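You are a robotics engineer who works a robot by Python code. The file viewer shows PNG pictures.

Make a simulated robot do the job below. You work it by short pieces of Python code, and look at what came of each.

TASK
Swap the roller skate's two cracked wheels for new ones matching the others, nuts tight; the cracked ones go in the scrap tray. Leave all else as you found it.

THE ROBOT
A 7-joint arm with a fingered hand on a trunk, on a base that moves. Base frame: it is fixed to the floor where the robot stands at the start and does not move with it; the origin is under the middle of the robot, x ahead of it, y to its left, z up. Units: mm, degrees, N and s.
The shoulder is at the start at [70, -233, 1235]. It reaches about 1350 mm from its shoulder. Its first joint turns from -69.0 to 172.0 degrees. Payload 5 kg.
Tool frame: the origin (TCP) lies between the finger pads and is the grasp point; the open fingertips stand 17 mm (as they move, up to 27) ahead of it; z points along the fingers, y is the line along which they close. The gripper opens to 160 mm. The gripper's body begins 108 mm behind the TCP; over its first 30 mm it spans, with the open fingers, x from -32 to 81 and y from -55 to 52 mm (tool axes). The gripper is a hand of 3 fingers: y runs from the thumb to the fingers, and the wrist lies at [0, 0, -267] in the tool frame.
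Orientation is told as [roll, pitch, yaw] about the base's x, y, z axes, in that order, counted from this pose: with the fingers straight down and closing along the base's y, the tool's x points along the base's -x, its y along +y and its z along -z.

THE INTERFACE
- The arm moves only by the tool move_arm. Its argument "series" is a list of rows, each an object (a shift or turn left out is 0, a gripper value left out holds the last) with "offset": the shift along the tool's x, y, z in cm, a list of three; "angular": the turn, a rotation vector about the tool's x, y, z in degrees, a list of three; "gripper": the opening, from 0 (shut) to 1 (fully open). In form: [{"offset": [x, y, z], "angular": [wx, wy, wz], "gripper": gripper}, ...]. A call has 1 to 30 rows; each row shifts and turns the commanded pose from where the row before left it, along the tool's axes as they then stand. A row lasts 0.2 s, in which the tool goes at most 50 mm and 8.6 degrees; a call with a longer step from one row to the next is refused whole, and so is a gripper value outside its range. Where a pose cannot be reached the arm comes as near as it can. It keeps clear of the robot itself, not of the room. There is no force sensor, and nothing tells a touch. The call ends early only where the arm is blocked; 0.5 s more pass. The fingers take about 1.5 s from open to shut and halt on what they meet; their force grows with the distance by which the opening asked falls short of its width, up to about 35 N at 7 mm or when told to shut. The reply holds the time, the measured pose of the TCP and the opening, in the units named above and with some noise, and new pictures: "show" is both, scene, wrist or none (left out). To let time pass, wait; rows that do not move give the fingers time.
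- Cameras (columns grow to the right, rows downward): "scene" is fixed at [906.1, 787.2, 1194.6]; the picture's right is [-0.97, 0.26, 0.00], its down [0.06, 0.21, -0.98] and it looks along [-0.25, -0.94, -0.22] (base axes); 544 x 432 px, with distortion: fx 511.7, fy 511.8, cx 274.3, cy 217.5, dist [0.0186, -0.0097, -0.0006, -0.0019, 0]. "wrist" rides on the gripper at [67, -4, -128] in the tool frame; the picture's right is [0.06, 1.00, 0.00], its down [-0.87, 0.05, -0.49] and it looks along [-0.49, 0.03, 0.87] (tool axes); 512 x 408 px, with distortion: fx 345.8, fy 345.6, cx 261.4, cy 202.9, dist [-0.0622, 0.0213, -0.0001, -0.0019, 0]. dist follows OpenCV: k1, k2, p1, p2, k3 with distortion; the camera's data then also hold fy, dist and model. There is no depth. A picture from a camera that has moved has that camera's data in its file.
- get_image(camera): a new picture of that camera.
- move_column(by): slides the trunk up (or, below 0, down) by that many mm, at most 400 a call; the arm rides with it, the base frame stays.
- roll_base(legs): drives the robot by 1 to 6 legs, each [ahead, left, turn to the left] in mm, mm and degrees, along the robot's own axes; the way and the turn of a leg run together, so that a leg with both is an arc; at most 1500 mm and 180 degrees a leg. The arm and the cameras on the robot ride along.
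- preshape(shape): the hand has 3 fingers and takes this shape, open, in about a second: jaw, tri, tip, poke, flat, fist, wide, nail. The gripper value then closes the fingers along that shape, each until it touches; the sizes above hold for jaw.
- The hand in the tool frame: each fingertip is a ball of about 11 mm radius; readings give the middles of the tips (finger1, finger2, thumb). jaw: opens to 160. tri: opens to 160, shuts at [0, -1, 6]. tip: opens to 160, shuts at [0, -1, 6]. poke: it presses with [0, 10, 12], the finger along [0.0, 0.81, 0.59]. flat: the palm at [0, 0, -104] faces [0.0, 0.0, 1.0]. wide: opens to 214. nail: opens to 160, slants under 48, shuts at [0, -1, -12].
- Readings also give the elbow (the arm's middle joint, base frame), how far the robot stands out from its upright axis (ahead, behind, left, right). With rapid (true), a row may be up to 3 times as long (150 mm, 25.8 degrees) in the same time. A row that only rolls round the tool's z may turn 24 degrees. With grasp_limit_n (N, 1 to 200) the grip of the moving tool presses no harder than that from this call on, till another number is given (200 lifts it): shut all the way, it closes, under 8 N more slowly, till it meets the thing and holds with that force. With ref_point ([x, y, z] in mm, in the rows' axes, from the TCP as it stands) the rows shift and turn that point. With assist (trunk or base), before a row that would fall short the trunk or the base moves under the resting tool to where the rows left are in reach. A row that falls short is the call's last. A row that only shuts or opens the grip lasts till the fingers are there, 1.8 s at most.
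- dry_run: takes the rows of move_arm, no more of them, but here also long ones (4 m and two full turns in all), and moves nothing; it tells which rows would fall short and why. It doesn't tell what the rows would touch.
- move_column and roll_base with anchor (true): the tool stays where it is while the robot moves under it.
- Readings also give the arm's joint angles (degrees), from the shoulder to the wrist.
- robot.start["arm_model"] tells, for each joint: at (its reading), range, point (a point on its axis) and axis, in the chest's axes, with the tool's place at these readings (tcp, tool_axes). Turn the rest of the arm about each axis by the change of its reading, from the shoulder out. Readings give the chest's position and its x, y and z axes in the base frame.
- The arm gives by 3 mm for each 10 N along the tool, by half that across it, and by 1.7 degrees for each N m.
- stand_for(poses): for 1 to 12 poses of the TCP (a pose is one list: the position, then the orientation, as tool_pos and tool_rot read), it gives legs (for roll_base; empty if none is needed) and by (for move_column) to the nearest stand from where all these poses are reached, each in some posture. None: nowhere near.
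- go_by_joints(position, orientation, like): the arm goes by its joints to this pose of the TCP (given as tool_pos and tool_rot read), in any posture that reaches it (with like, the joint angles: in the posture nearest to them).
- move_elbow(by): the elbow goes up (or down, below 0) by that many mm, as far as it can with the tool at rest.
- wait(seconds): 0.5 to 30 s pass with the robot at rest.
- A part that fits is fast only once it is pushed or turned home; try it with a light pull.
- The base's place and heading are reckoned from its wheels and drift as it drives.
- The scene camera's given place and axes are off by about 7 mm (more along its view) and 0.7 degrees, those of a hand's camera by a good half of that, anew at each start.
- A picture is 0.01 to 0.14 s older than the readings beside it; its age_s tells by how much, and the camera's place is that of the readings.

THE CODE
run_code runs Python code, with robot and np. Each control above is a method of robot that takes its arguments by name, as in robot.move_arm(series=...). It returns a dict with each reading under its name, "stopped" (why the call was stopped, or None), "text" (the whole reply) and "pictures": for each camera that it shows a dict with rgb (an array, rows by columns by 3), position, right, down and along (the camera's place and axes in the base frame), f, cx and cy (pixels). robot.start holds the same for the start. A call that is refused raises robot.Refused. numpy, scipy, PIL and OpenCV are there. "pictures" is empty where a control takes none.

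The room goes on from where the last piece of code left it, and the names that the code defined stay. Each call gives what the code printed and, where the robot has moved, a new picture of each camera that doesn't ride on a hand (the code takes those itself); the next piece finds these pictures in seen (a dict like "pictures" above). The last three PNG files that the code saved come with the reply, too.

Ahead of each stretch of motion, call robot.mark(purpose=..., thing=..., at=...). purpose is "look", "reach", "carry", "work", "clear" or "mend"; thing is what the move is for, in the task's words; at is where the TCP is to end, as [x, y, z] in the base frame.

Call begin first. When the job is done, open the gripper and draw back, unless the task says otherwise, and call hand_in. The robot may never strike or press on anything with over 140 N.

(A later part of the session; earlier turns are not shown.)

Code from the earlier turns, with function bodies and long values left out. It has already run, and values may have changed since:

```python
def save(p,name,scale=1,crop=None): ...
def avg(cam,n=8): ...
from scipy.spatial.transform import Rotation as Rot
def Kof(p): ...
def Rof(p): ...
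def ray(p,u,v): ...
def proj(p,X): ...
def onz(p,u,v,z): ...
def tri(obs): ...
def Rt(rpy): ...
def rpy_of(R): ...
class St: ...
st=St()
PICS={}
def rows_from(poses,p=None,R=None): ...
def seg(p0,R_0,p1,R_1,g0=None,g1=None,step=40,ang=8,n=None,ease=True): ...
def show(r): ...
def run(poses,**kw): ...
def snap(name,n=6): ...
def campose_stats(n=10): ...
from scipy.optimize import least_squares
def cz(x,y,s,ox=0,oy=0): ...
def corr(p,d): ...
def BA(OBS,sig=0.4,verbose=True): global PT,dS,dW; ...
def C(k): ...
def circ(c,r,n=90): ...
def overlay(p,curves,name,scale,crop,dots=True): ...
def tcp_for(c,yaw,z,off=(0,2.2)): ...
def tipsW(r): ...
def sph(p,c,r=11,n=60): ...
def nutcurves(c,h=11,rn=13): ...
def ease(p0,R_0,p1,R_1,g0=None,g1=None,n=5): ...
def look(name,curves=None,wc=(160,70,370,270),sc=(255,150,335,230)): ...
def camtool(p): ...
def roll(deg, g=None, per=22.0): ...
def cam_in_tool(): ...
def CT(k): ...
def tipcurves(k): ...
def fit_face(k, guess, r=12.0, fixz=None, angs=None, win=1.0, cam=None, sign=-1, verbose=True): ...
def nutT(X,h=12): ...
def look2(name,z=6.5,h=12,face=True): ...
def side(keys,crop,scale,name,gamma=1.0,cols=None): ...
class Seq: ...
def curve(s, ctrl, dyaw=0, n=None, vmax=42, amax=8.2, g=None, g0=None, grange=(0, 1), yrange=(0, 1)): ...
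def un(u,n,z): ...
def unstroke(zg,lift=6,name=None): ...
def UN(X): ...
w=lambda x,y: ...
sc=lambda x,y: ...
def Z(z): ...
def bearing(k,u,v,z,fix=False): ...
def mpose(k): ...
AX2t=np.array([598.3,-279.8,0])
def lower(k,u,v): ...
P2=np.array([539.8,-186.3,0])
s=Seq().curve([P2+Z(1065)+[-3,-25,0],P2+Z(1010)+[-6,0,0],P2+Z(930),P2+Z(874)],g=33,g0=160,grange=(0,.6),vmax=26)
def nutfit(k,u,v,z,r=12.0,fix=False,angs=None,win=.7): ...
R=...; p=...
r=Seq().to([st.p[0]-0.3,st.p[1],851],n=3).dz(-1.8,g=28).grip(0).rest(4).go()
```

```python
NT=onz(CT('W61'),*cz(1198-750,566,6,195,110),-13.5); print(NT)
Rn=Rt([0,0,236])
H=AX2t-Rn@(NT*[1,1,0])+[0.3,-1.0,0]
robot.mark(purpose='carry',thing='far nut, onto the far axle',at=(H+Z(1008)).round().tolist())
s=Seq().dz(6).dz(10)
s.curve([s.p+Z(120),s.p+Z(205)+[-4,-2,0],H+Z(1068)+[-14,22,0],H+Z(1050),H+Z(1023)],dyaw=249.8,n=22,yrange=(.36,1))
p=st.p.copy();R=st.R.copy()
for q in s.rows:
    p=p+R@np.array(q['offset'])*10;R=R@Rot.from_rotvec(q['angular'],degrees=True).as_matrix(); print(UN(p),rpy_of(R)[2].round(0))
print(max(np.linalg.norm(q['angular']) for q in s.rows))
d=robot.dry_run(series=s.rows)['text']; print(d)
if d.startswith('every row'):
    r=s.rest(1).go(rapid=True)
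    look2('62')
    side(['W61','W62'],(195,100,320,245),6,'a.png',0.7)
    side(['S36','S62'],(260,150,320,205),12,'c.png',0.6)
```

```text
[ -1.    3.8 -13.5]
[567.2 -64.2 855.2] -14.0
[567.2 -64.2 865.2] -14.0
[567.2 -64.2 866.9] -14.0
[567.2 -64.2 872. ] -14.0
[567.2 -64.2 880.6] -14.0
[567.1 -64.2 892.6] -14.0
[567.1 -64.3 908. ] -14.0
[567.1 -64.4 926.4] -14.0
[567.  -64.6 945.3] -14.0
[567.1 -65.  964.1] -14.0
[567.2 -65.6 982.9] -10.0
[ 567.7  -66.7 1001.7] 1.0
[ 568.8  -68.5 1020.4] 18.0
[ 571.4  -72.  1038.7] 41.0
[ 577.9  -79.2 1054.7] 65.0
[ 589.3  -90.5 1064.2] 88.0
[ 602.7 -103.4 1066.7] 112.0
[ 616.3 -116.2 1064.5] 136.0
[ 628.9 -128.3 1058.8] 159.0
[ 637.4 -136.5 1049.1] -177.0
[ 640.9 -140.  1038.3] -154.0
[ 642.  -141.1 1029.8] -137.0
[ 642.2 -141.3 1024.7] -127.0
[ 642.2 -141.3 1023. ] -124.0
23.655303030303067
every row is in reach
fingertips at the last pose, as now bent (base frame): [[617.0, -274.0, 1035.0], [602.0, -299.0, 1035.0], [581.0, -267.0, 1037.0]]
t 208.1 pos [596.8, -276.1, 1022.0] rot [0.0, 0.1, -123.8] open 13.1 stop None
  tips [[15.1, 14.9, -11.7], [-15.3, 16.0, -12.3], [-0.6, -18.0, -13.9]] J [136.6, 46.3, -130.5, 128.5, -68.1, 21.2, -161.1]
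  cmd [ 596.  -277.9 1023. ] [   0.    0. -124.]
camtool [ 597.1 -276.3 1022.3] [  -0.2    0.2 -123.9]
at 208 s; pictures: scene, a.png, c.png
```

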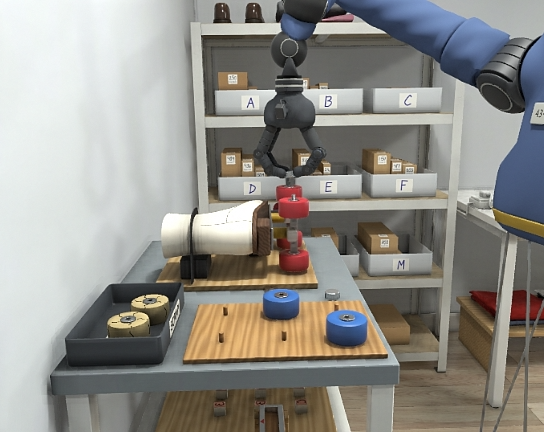

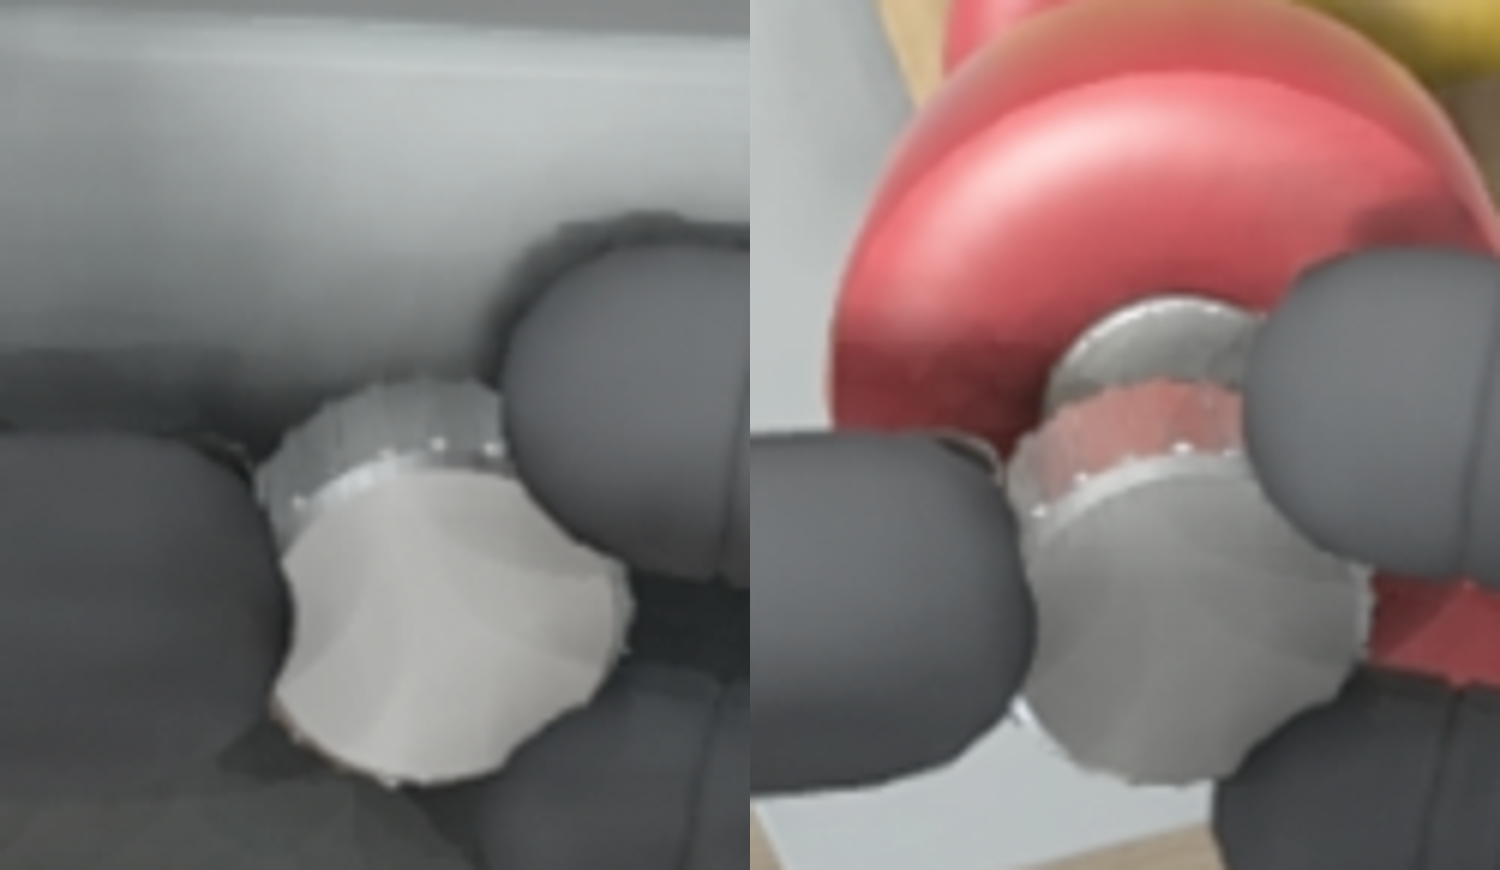

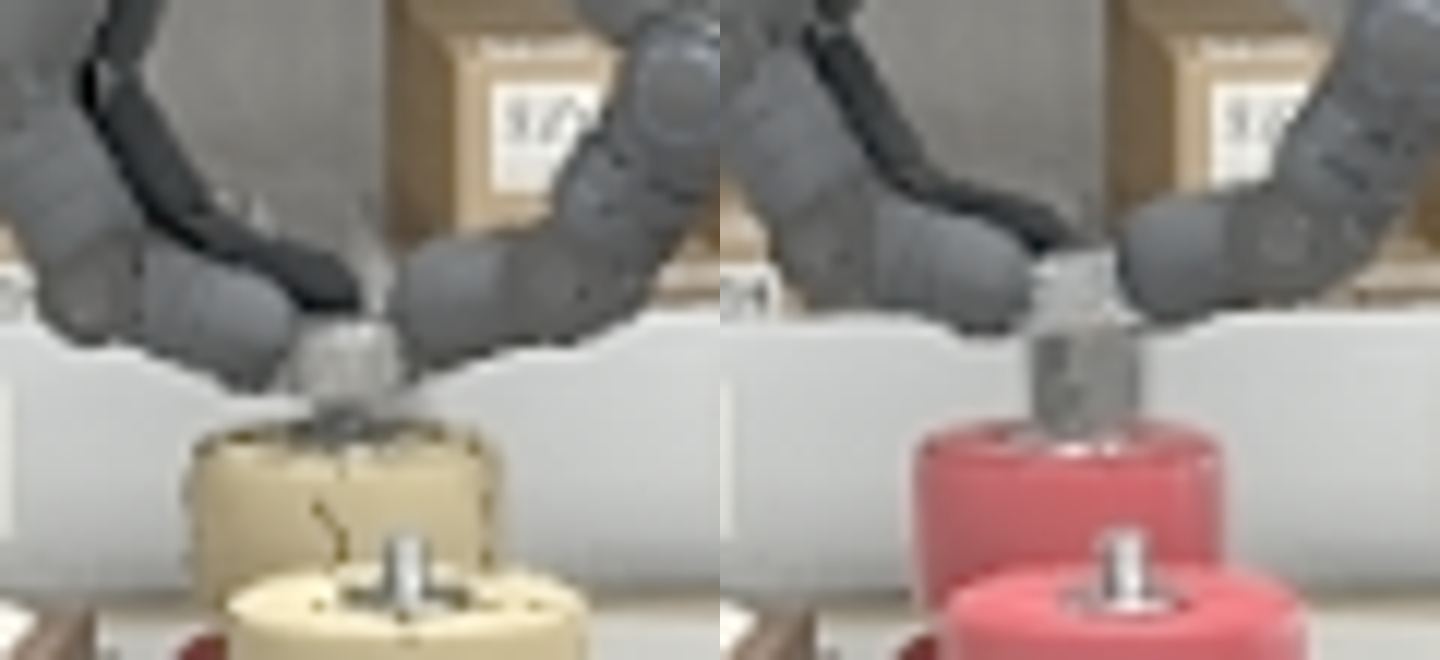

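```python
def arcfit(k,u,v,z,r,angs,sign=-1,win=1.0):
    X=onz(CT(k),u,v,z); X=fit_face(k,X,r=r,fixz=z,angs=angs,win=win*1.6,verbose=False,sign=sign); return fit_face(k,X,r=r,fixz=z,angs=angs,win=win,sign=sign)
def rim(k,z,guess):
    # wheel's top rim (r=28.1, 2.5 below the bearing's face)
    c=CT(k); uv=proj(c,[guess[0],guess[1],z])[0]
    return arcfit(k,*uv,z,28.1,np.arange(-50,35,4),win=1.0)
p,R=mpose('W62'); zb=p[2]-1003.9
Bc=arcfit('W62',*cz(1180-750,420,6,195,100),zb,11.1,np.arange(-75,30,5))
print('bearing world',p+R@Bc)
def ribs(k,pts,ox,oy,s,z,extra=()):
    c=CT(k); P=np.array([onz(c,*cz(x,y,s,ox,oy),z+1) for x,y in pts])
    f=least_squares(lambda x:np.linalg.norm(P[:,:2]-x,axis=1)-13.0,[0,0]); print(k,'nut',f.x.round(2),f.fun.round(2).tolist()); return np.r_[f.x,z]
Nn62=ribs('W62',[(1038-750,512),(1083-750,478),(1184-750,448),(1232-750,453),(1372-750,610),(1160-750,785),(1019-750,715)],195,100,6,-13.5)
N35=ribs('W35',[(223,441),(253,405),(295,378),(343,362),(395,356),(447,364),(495,381),(590,530),(345,693),(301,677),(398,695)],195,110,6,-13.8)
B35=arcfit('W35',*cz(395,410,6,195,110),3.5,11.1,np.arange(-50,30,5),win=.7)
N61=ribs('W61',[(300,502),(387,455),(438,444),(492,448),(635,610),(392,783)],195,100,6,-13.5)
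for k,X,B,n in [('W62',Nn62,Bc,'a'),('W35',N35,B35,'b')]:
    overlay(CT(k),[circ(X,11.8),circ(X+[0,0,1],13),circ(X+[0,0,12],13),circ(B,11.1),circ(B+[0,0,2.5],28.1)],n+'.png',7,(185,95,335,245))
print('diff now',(Nn62-Bc).round(2),'ref',(N35-B35).round(2))
```

```text
W62 [-1.23, 3.21, 18.25] 21 0.08
bearing world [ 599.  -279.  1003.9]
W62 nut [-1.7  2.9] [-0.3, -0.27, 0.09, 0.1, -0.38, -0.31, 0.04]
W35 nut [0.7 0.2] [-0.05, 0.01, -0.08, -0.18, -0.17, -0.27, -0.18, -0.12, -0.19, -0.24, -0.48]
W35 [0.49, -0.58, 3.5] 16 0.31
W61 nut [-1.4  3.5] [-0.12, -0.14, 0.13, 0.21, -0.14, 0.11]
diff now [ -0.5  -0.3 -31.8] ref [  0.2   0.8 -17.3]
at 208 s; pictures: a.png, b.png
```

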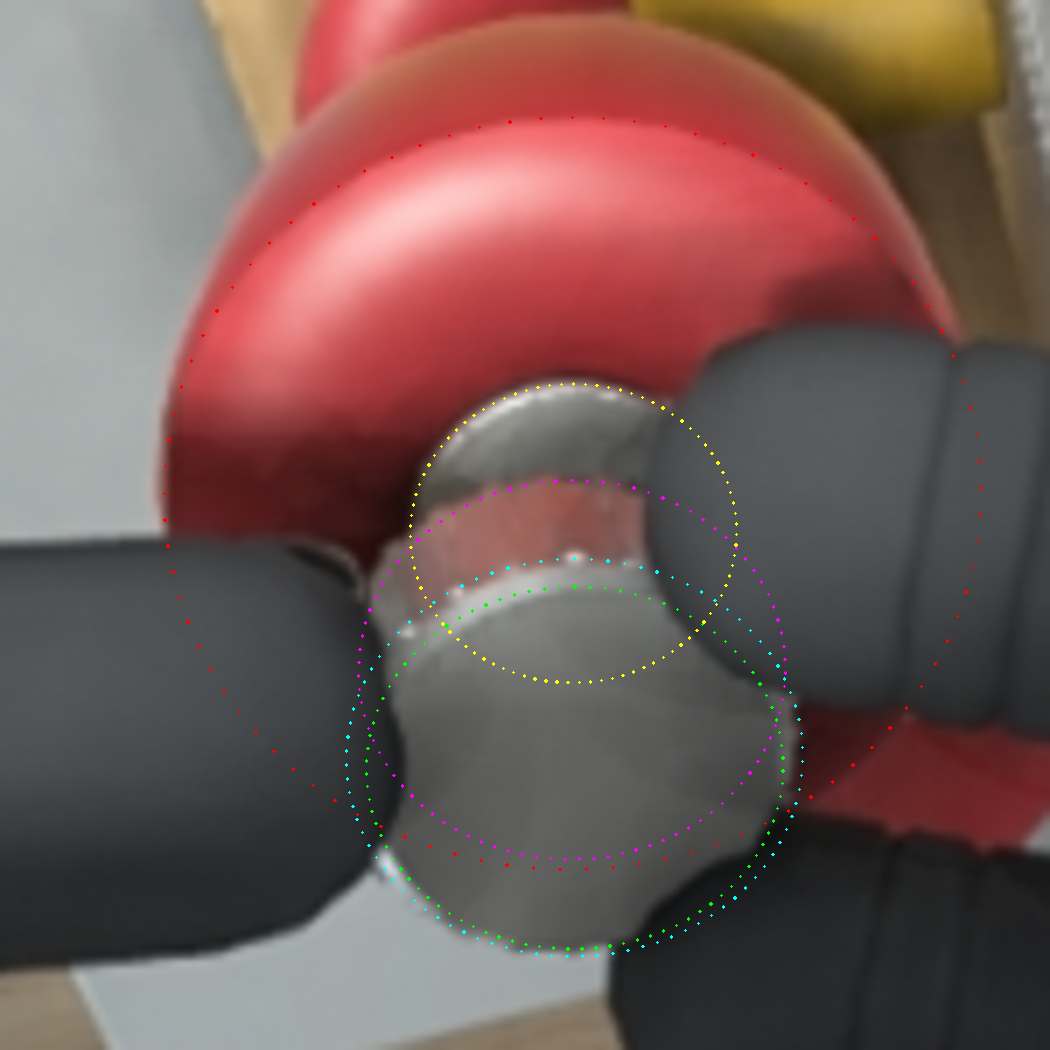

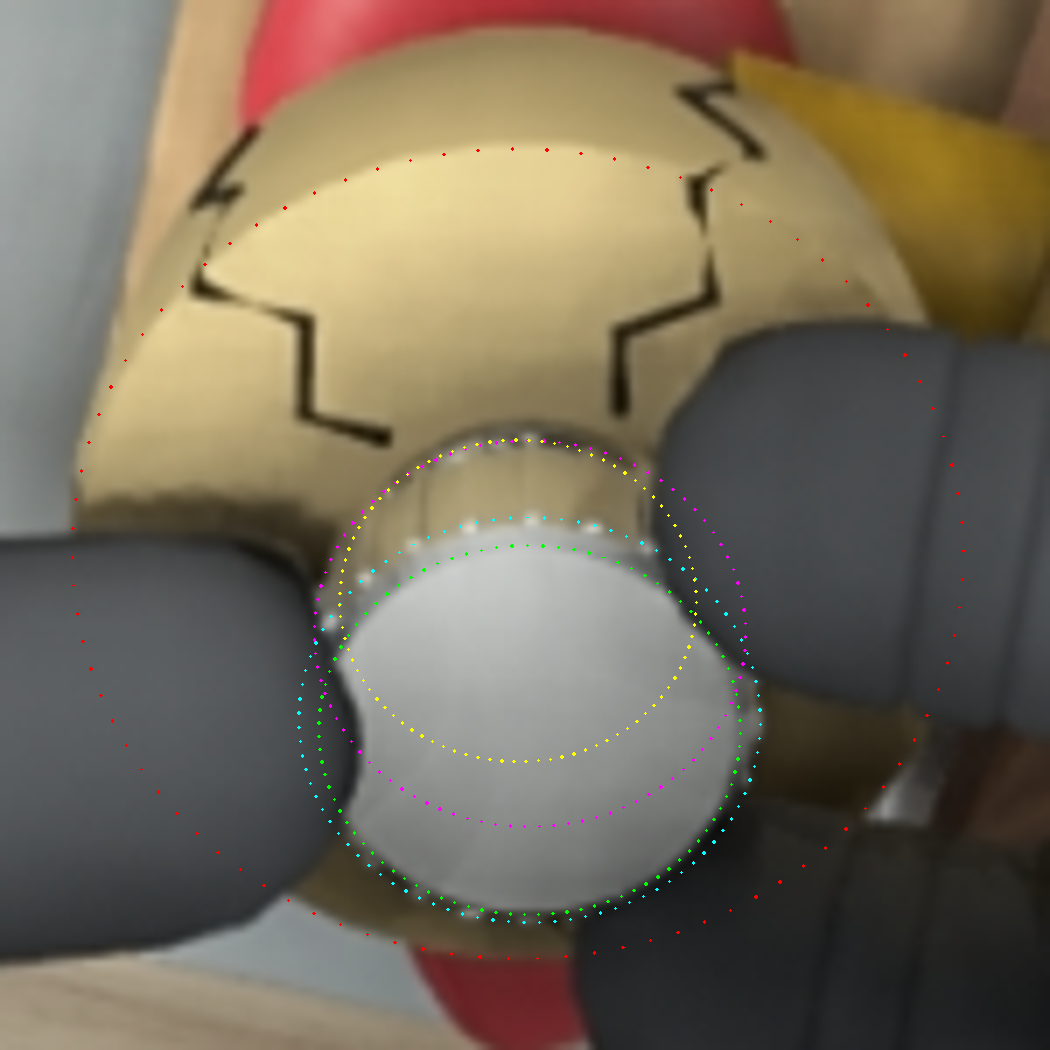

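```python
q=st.p+st.R@np.array([0.6,0.5,0])
r=Seq().to([q[0],q[1],1016],n=2).to([q[0],q[1],1006.5],n=4).go()
look2('63')
side(['W62','W63'],(195,100,320,245),6,'a.png',0.7)
side(['S34','S63'],(260,160,320,215),12,'c.png',0.6)
```

```text
t 209.7 pos [596.1, -276.5, 1011.4] rot [0.1, 0.0, -123.9] open 13.5 stop None
  tips [[14.4, 15.2, -13.7], [-15.0, 16.2, -13.1], [-0.7, -18.7, -14.7]] J [135.9, 46.1, -131.3, 128.7, -67.1, 19.8, -160.7]
  cmd [ 596.7 -277.7 1006.5] [   0.    0. -124.]
camtool [ 596.5 -276.  1011.1] [   0.     0.1 -123.9]
at 210 s; pictures: scene, a.png, c.png
```

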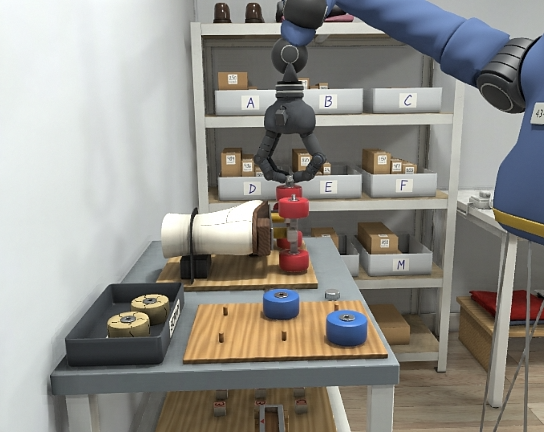

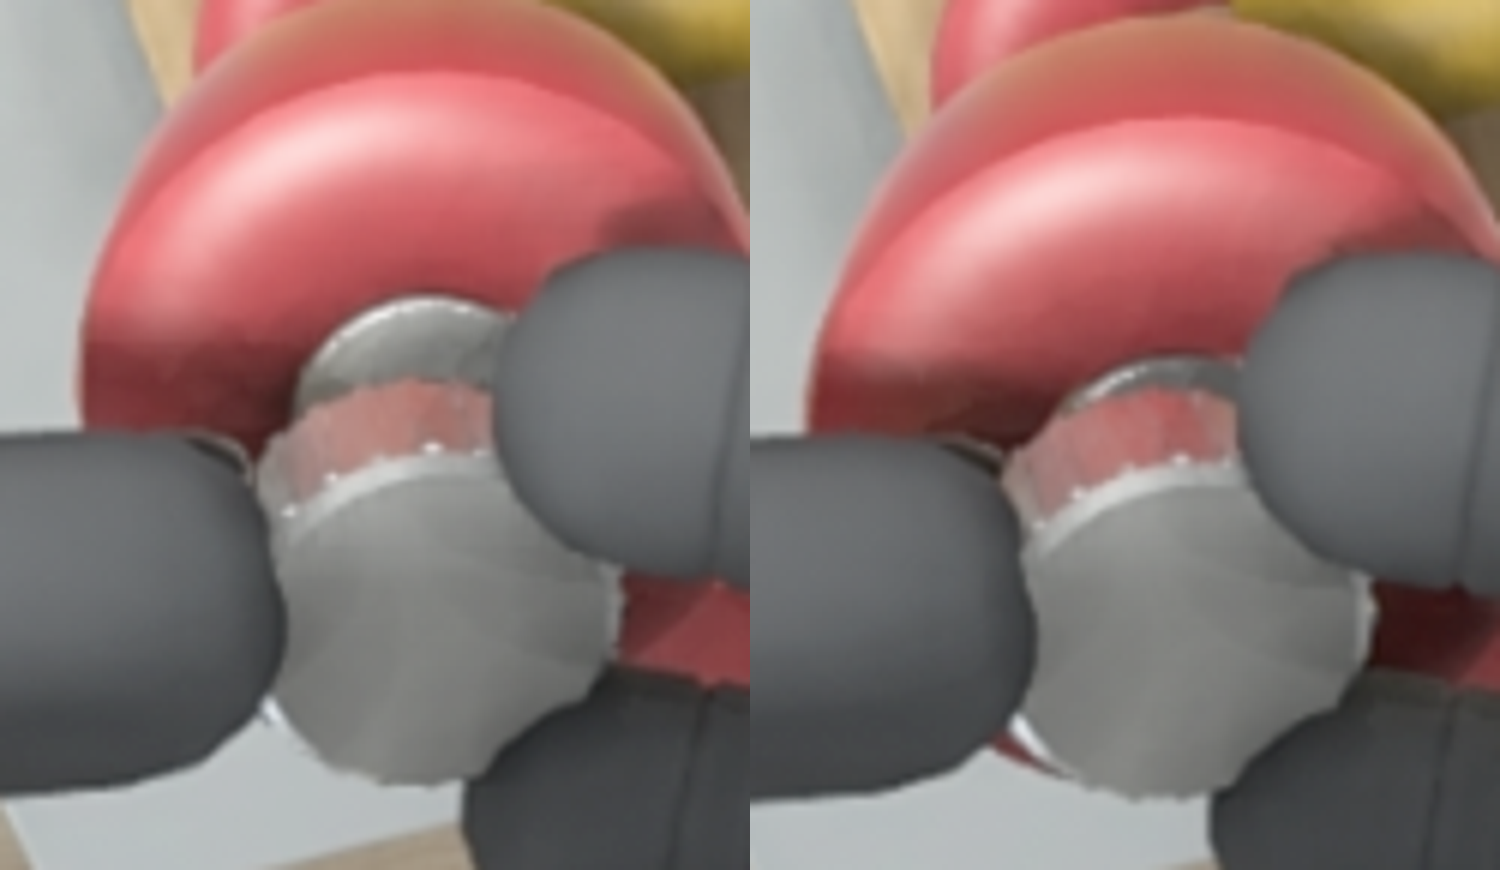

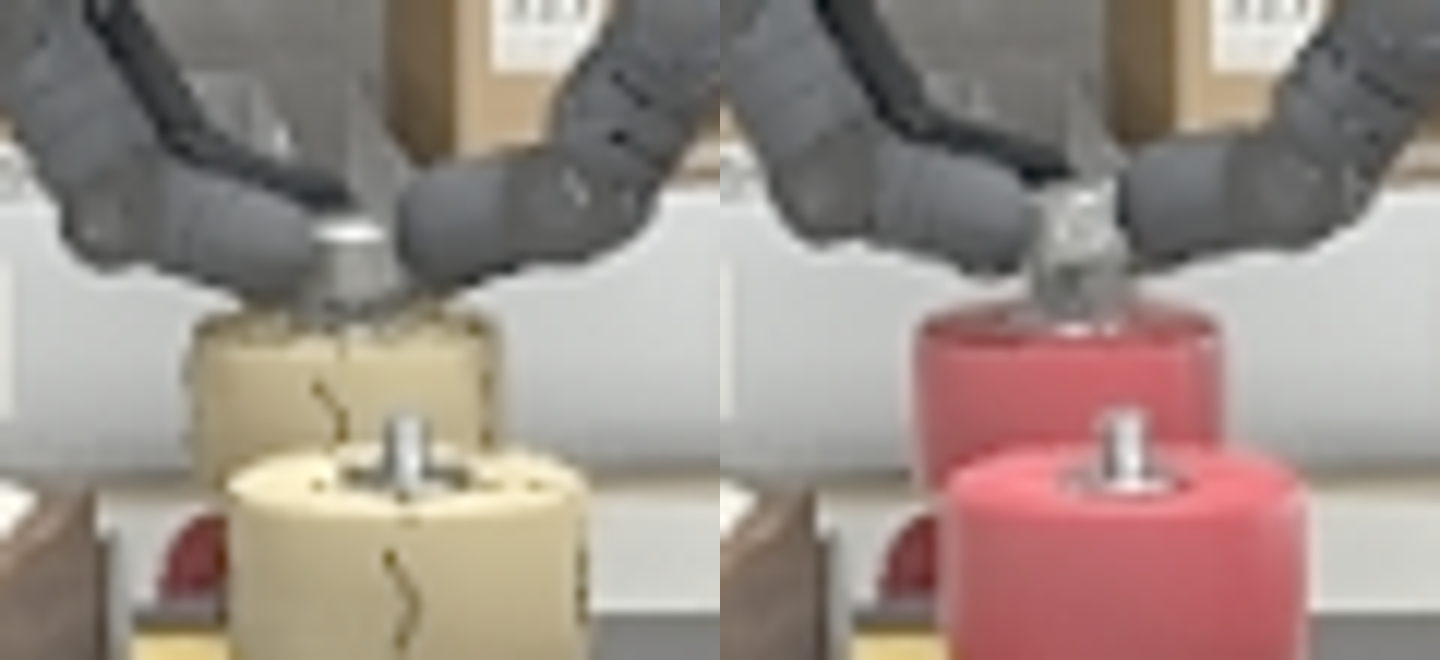

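```python
def ribs(k,pts,ox,oy,s,z,free=False,r=12.85):
    c=CT(k)
    def res(x):
        zz=x[2] if free else z
        P=np.array([onz(c,*cz(a,b,s,ox,oy),zz+1) for a,b in pts]); return np.linalg.norm(P[:,:2]-x[:2],axis=1)-r
    f=least_squares(res,[0,0,z]); X=np.r_[f.x[:2],f.x[2] if free else z]; print(k,'nut',X.round(2).tolist(),f.fun.round(2).tolist()); return X
p,R=mpose('W63'); zb=p[2]-1003.9
Bc3=arcfit('W63',*cz(1185-750,490,6,195,100),zb,11.1,np.arange(-55,25,4),win=.7)
def rimfit(k,z,g):
    return arcfit(k,*proj(CT(k),[g[0],g[1],z+2.5])[0],z+2.5,28.1,np.arange(-45,30,3),sign=-1,win=.8)
rimfit('W63',zb,Bc3); rimfit('W62',18.25,Bc); rimfit('W35',3.5,B35)
pts=[(1039-750,527),(1079-750,493),(1131-750,471),(1181-750,460),(1228-750,463),(1378-750,612),(1138-750,798),(1180-750,797),(1020-750,735)]
N63=ribs('W63',pts,195,100,6,-14.7); ribs('W63',pts,195,100,6,-14.7,True)
overlay(CT('W63'),[circ(N63,11.8),circ(N63+[0,0,1],13),circ(N63+[0,0,12],13),circ(Bc3,11.1),circ(Bc3+[0,0,2.5],28.1)],'a.png',7,(185,95,335,245))
print(N63-Bc3, p+R@N63, p+R@Bc3)
PICS['S63']=avg('scene',25)
side(['S27','S34','S36','S37','S62','S63'],(274,165,304,195),16,'c.png',0.6,3)
side(['W49','W59'],(235,165,290,225),12,'b.png',0.8)
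```

```text
W63 [-1.53, 3.43, 7.34] 17 0.19
W63 [-1.73, 3.14, 9.84] 25 0.07
W62 [-1.35, 3.34, 20.75] 25 0.06
W35 [0.87, -0.03, 6.0] 22 0.08
W63 nut [-1.96, 2.97, -14.7] [-0.32, -0.15, -0.08, 0.22, 0.28, 0.04, 0.14, -0.31, 0.49]
W63 nut [-1.72, 2.97, -15.14] [-0.33, -0.17, -0.1, 0.19, 0.24, -0.03, 0.08, -0.37, 0.45]
[ -0.4  -0.5 -22. ] [ 597.7 -279.6 1025.9] [ 598.3 -279.5 1003.9]
at 210 s; pictures: a.png, c.png, b.png
```

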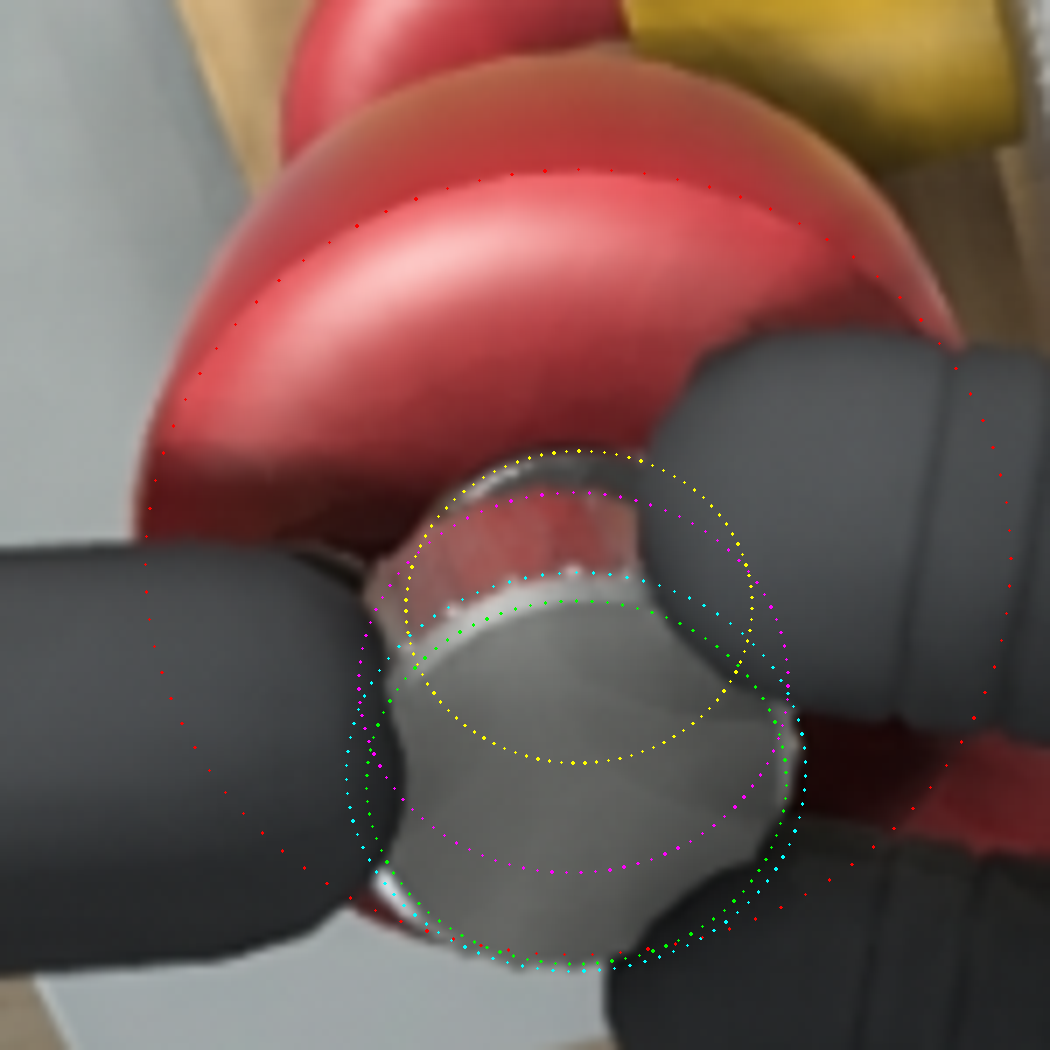

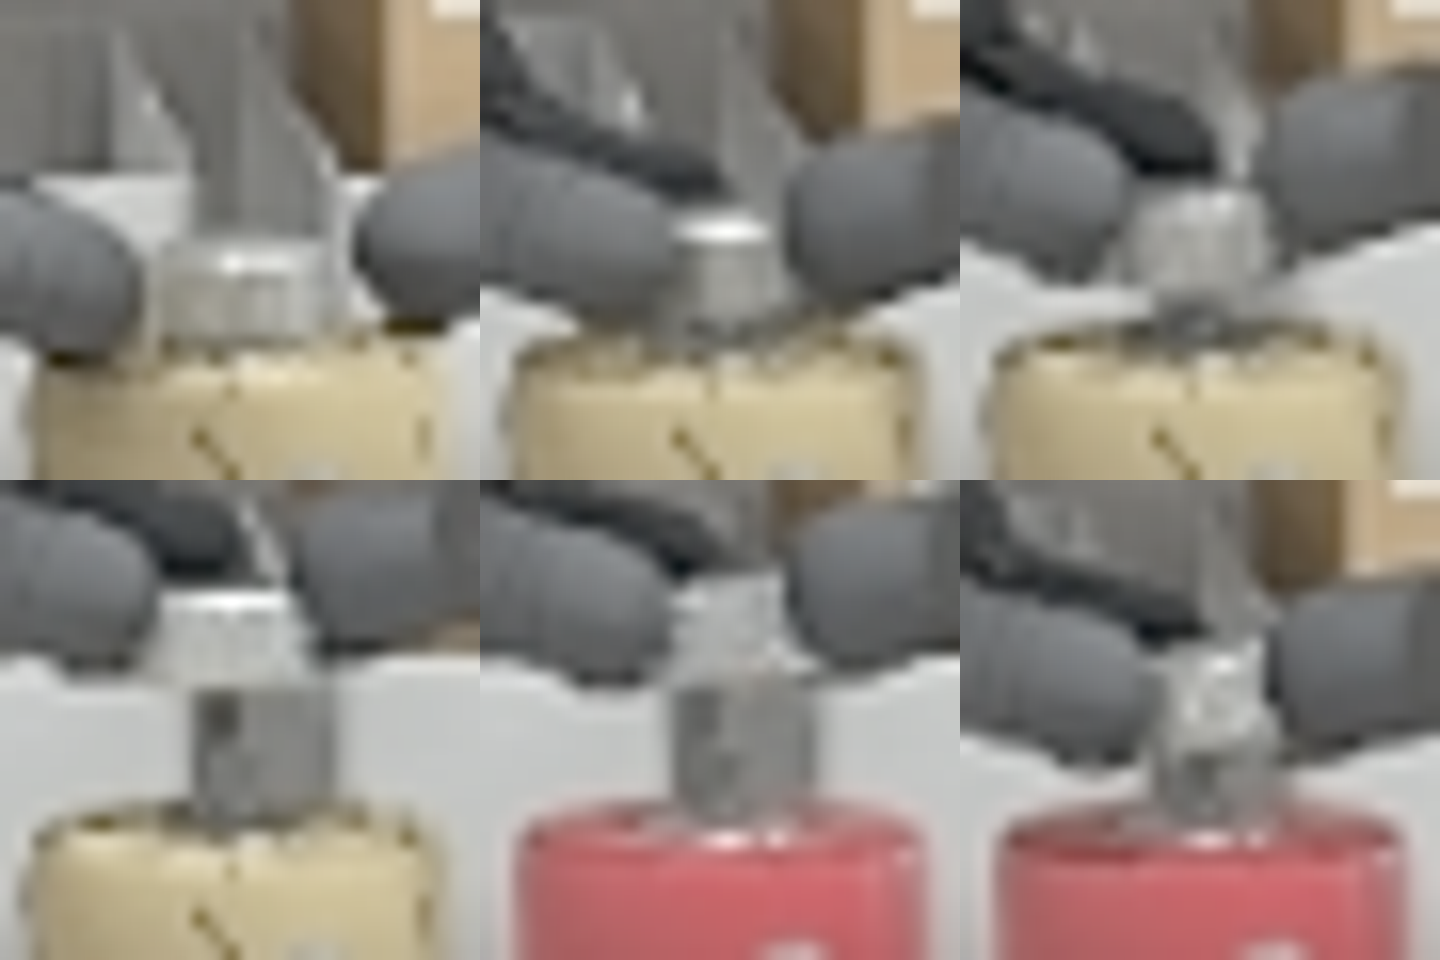

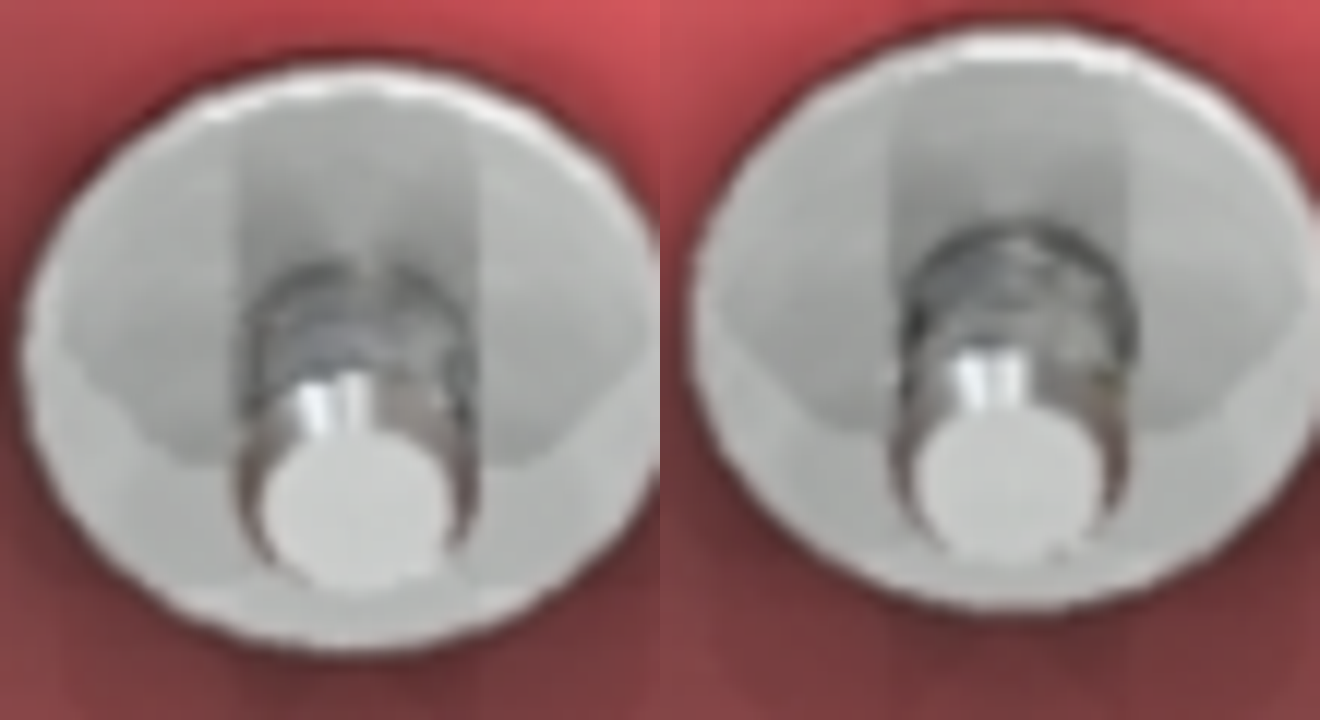

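```python
def turn(s,deg,off,dz=0,per=8.3,soft=False):
    c=s.p+s.R@np.array([off[0],off[1],0]); R=s.R.copy()
    n=int(np.ceil(abs(deg)/per+(1 if soft else 0))); w=np.ones(n)
    if soft: w[:2]=[.33,.67]
    out=[]
    for t in np.cumsum(w)/w.sum():
        Q=Rot.from_euler('z',deg*t,degrees=True).as_matrix()@R
        out.append((c-Q@np.array([off[0],off[1],0])+Z(dz*t),Q,None))
    return s.add(out)
Seq.turn=turn
robot.mark(purpose='work',thing='screw the nut onto the far axle',at=[598,-280,1005])
r=Seq().turn(-110,(-1.6,3.0),per=14,soft=True).go(rapid=True)
look2('64')
side(['W63','W64'],(195,100,320,245),6,'a.png',0.7)
side(['S63','S64'],(260,160,320,215),12,'c.png',0.6)
```

```text
t 212.0 pos [601.2, -278.6, 1006.3] rot [-0.1, 0.0, 126.0] open 11.5 stop None
  tips [[15.2, 14.7, -14.3], [-14.5, 14.1, -13.2], [0.3, -18.0, -14.1]] J [132.4, 47.8, -127.2, 128.0, -70.5, 18.8, -51.7]
  cmd [ 601.7 -280.2 1006.5] [  0.   0. 126.]
camtool [ 602.6 -279.5 1004.5] [ -0.1   0.1 126. ]
at 212 s; pictures: scene, a.png, c.png
```

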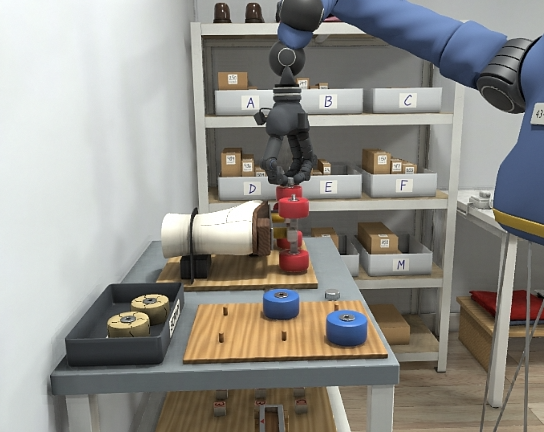

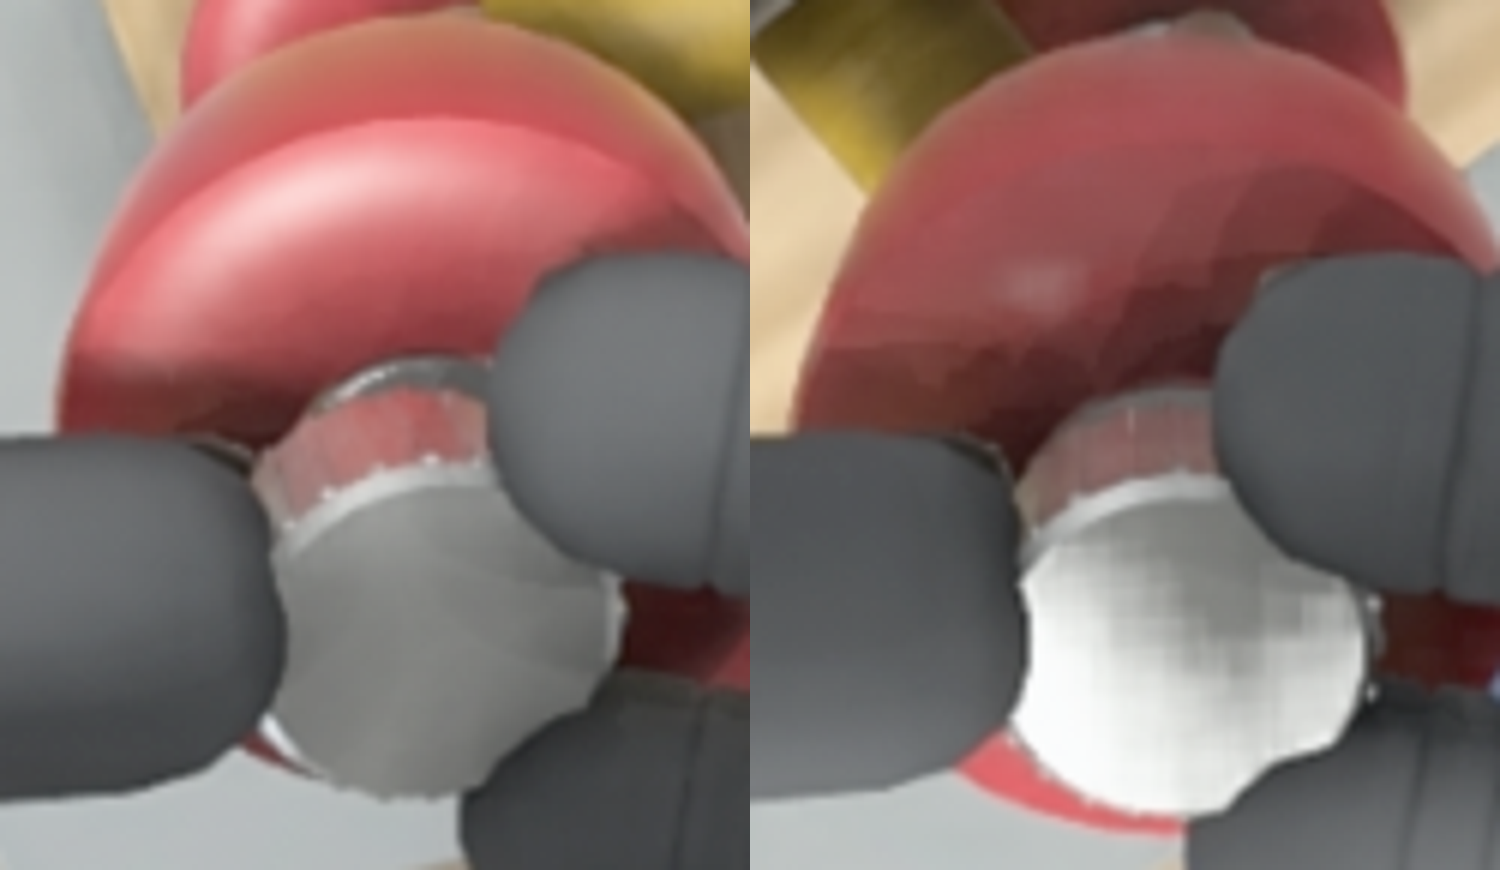

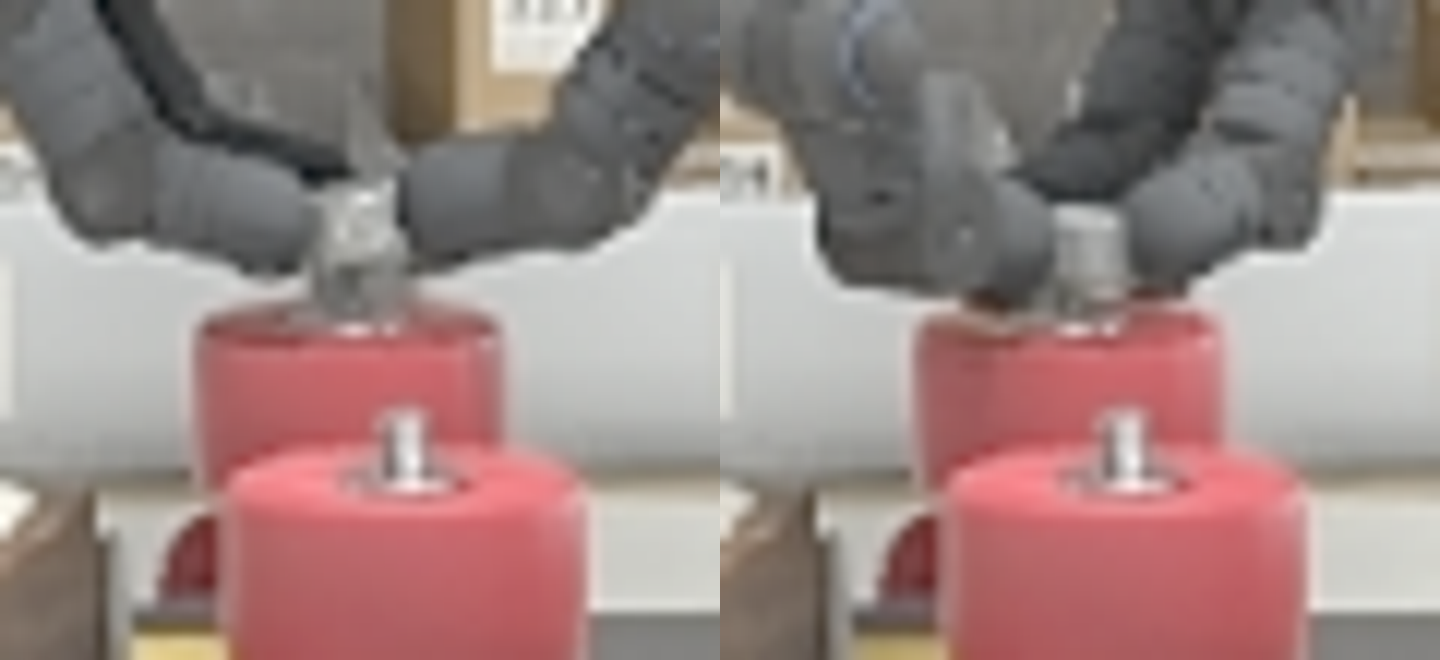

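```python
r=Seq().dz(-2.5).turn(-216,(-1.6,3.0),dz=-0.8,per=20,soft=True).go(rapid=True)
look2('65')
side(['W64','W65'],(195,100,320,245),6,'a.png',0.7)
side(['S64','S65'],(260,160,320,215),12,'c.png',0.6)
```

```text
t 215.0 pos [595.9, -279.2, 1002.8] rot [0.0, 0.3, -90.3] open 11.1 stop None
  tips [[15.2, 14.7, -14.3], [-14.9, 14.0, -14.5], [0.3, -18.0, -14.1]] J [126.9, 50.4, -119.6, 128.6, -75.8, 17.4, 164.7]
  cmd [ 595.3 -279.1 1003.2] [  0.   0. -90.]
camtool [ 595.5 -278.6 1002.2] [  0.    0.3 -90.2]
at 215 s; pictures: scene, a.png, c.png
```

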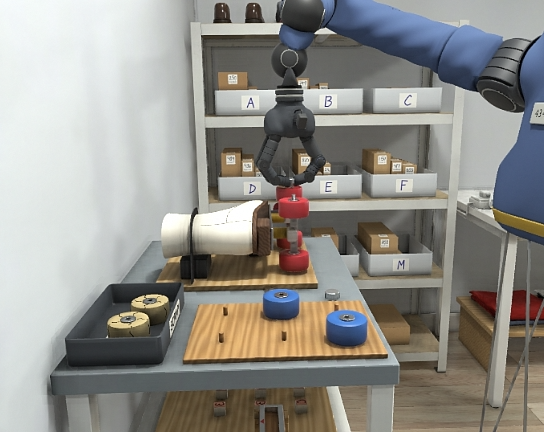

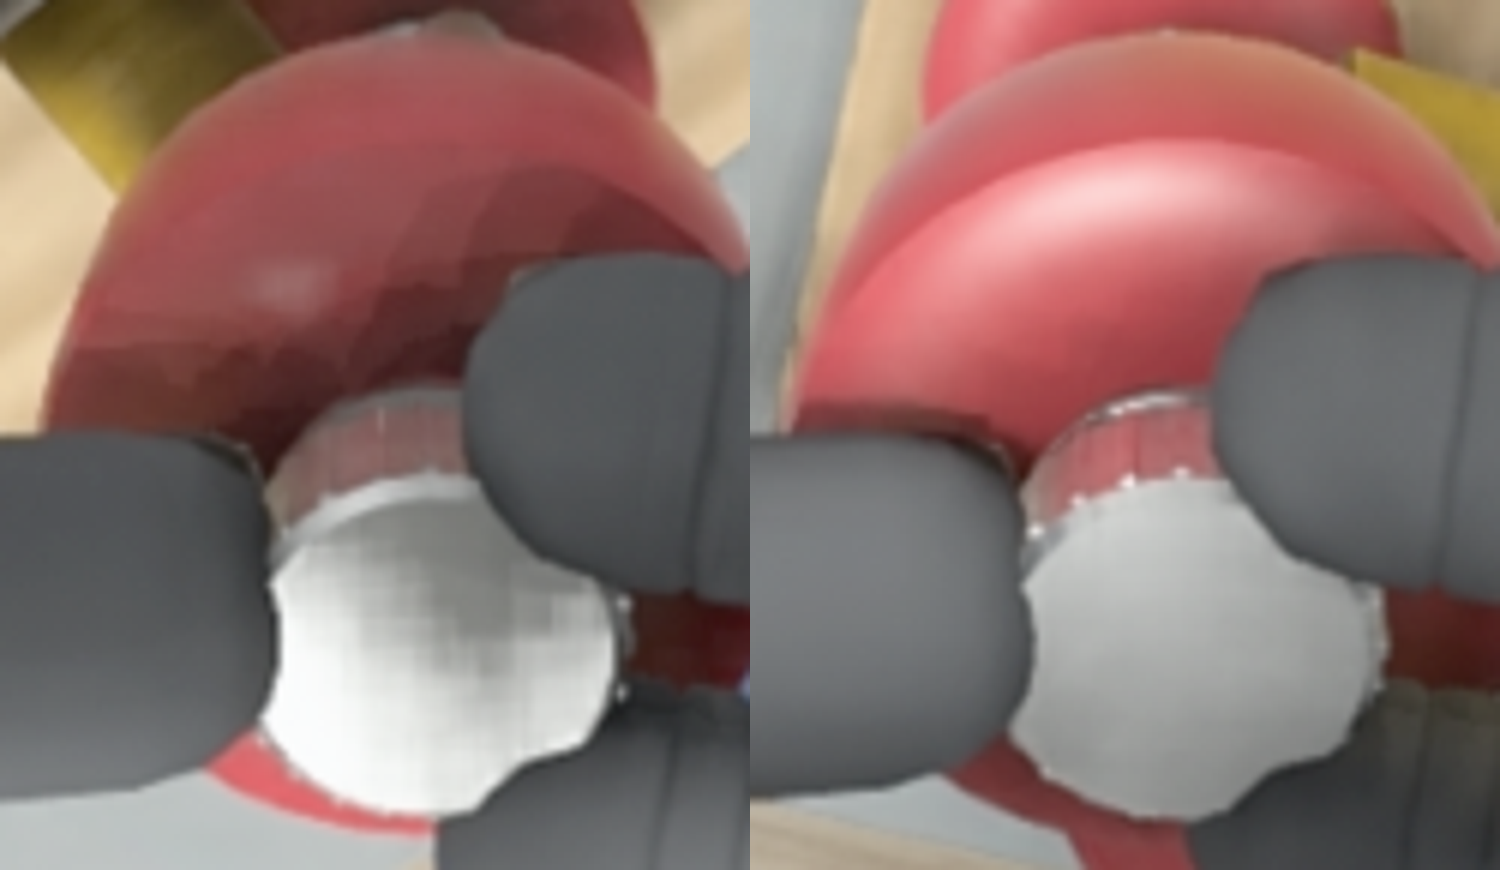

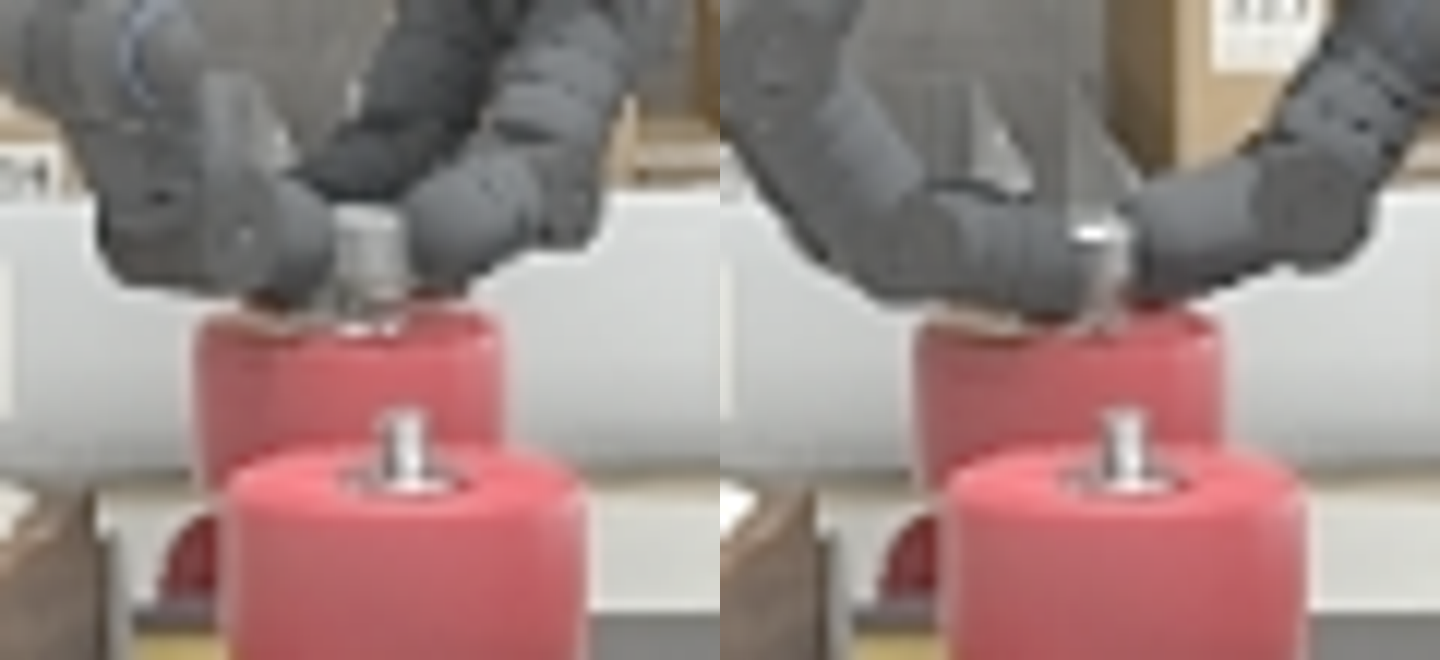

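```python
r=Seq().dz(5.5,n=2).go()
look2('66')
side(['W65','W66'],(195,100,320,245),6,'a.png',0.7)
side(['S65','S66'],(260,160,320,215),12,'c.png',0.6)
```

```text
t 215.7 pos [595.5, -280.4, 1004.4] rot [0.1, 0.3, -90.1] open 10.1 stop None
  tips [[15.1, 14.5, -13.4], [-15.1, 14.0, -12.8], [0.3, -18.0, -14.1]] J [126.9, 50.4, -119.4, 128.6, -75.9, 17.6, 164.5]
  cmd [ 595.3 -279.1 1008.7] [  0.   0. -90.]
camtool [ 595.8 -278.  1003.1] [ -0.1   0.4 -90.1]
at 216 s; pictures: scene, a.png, c.png
```

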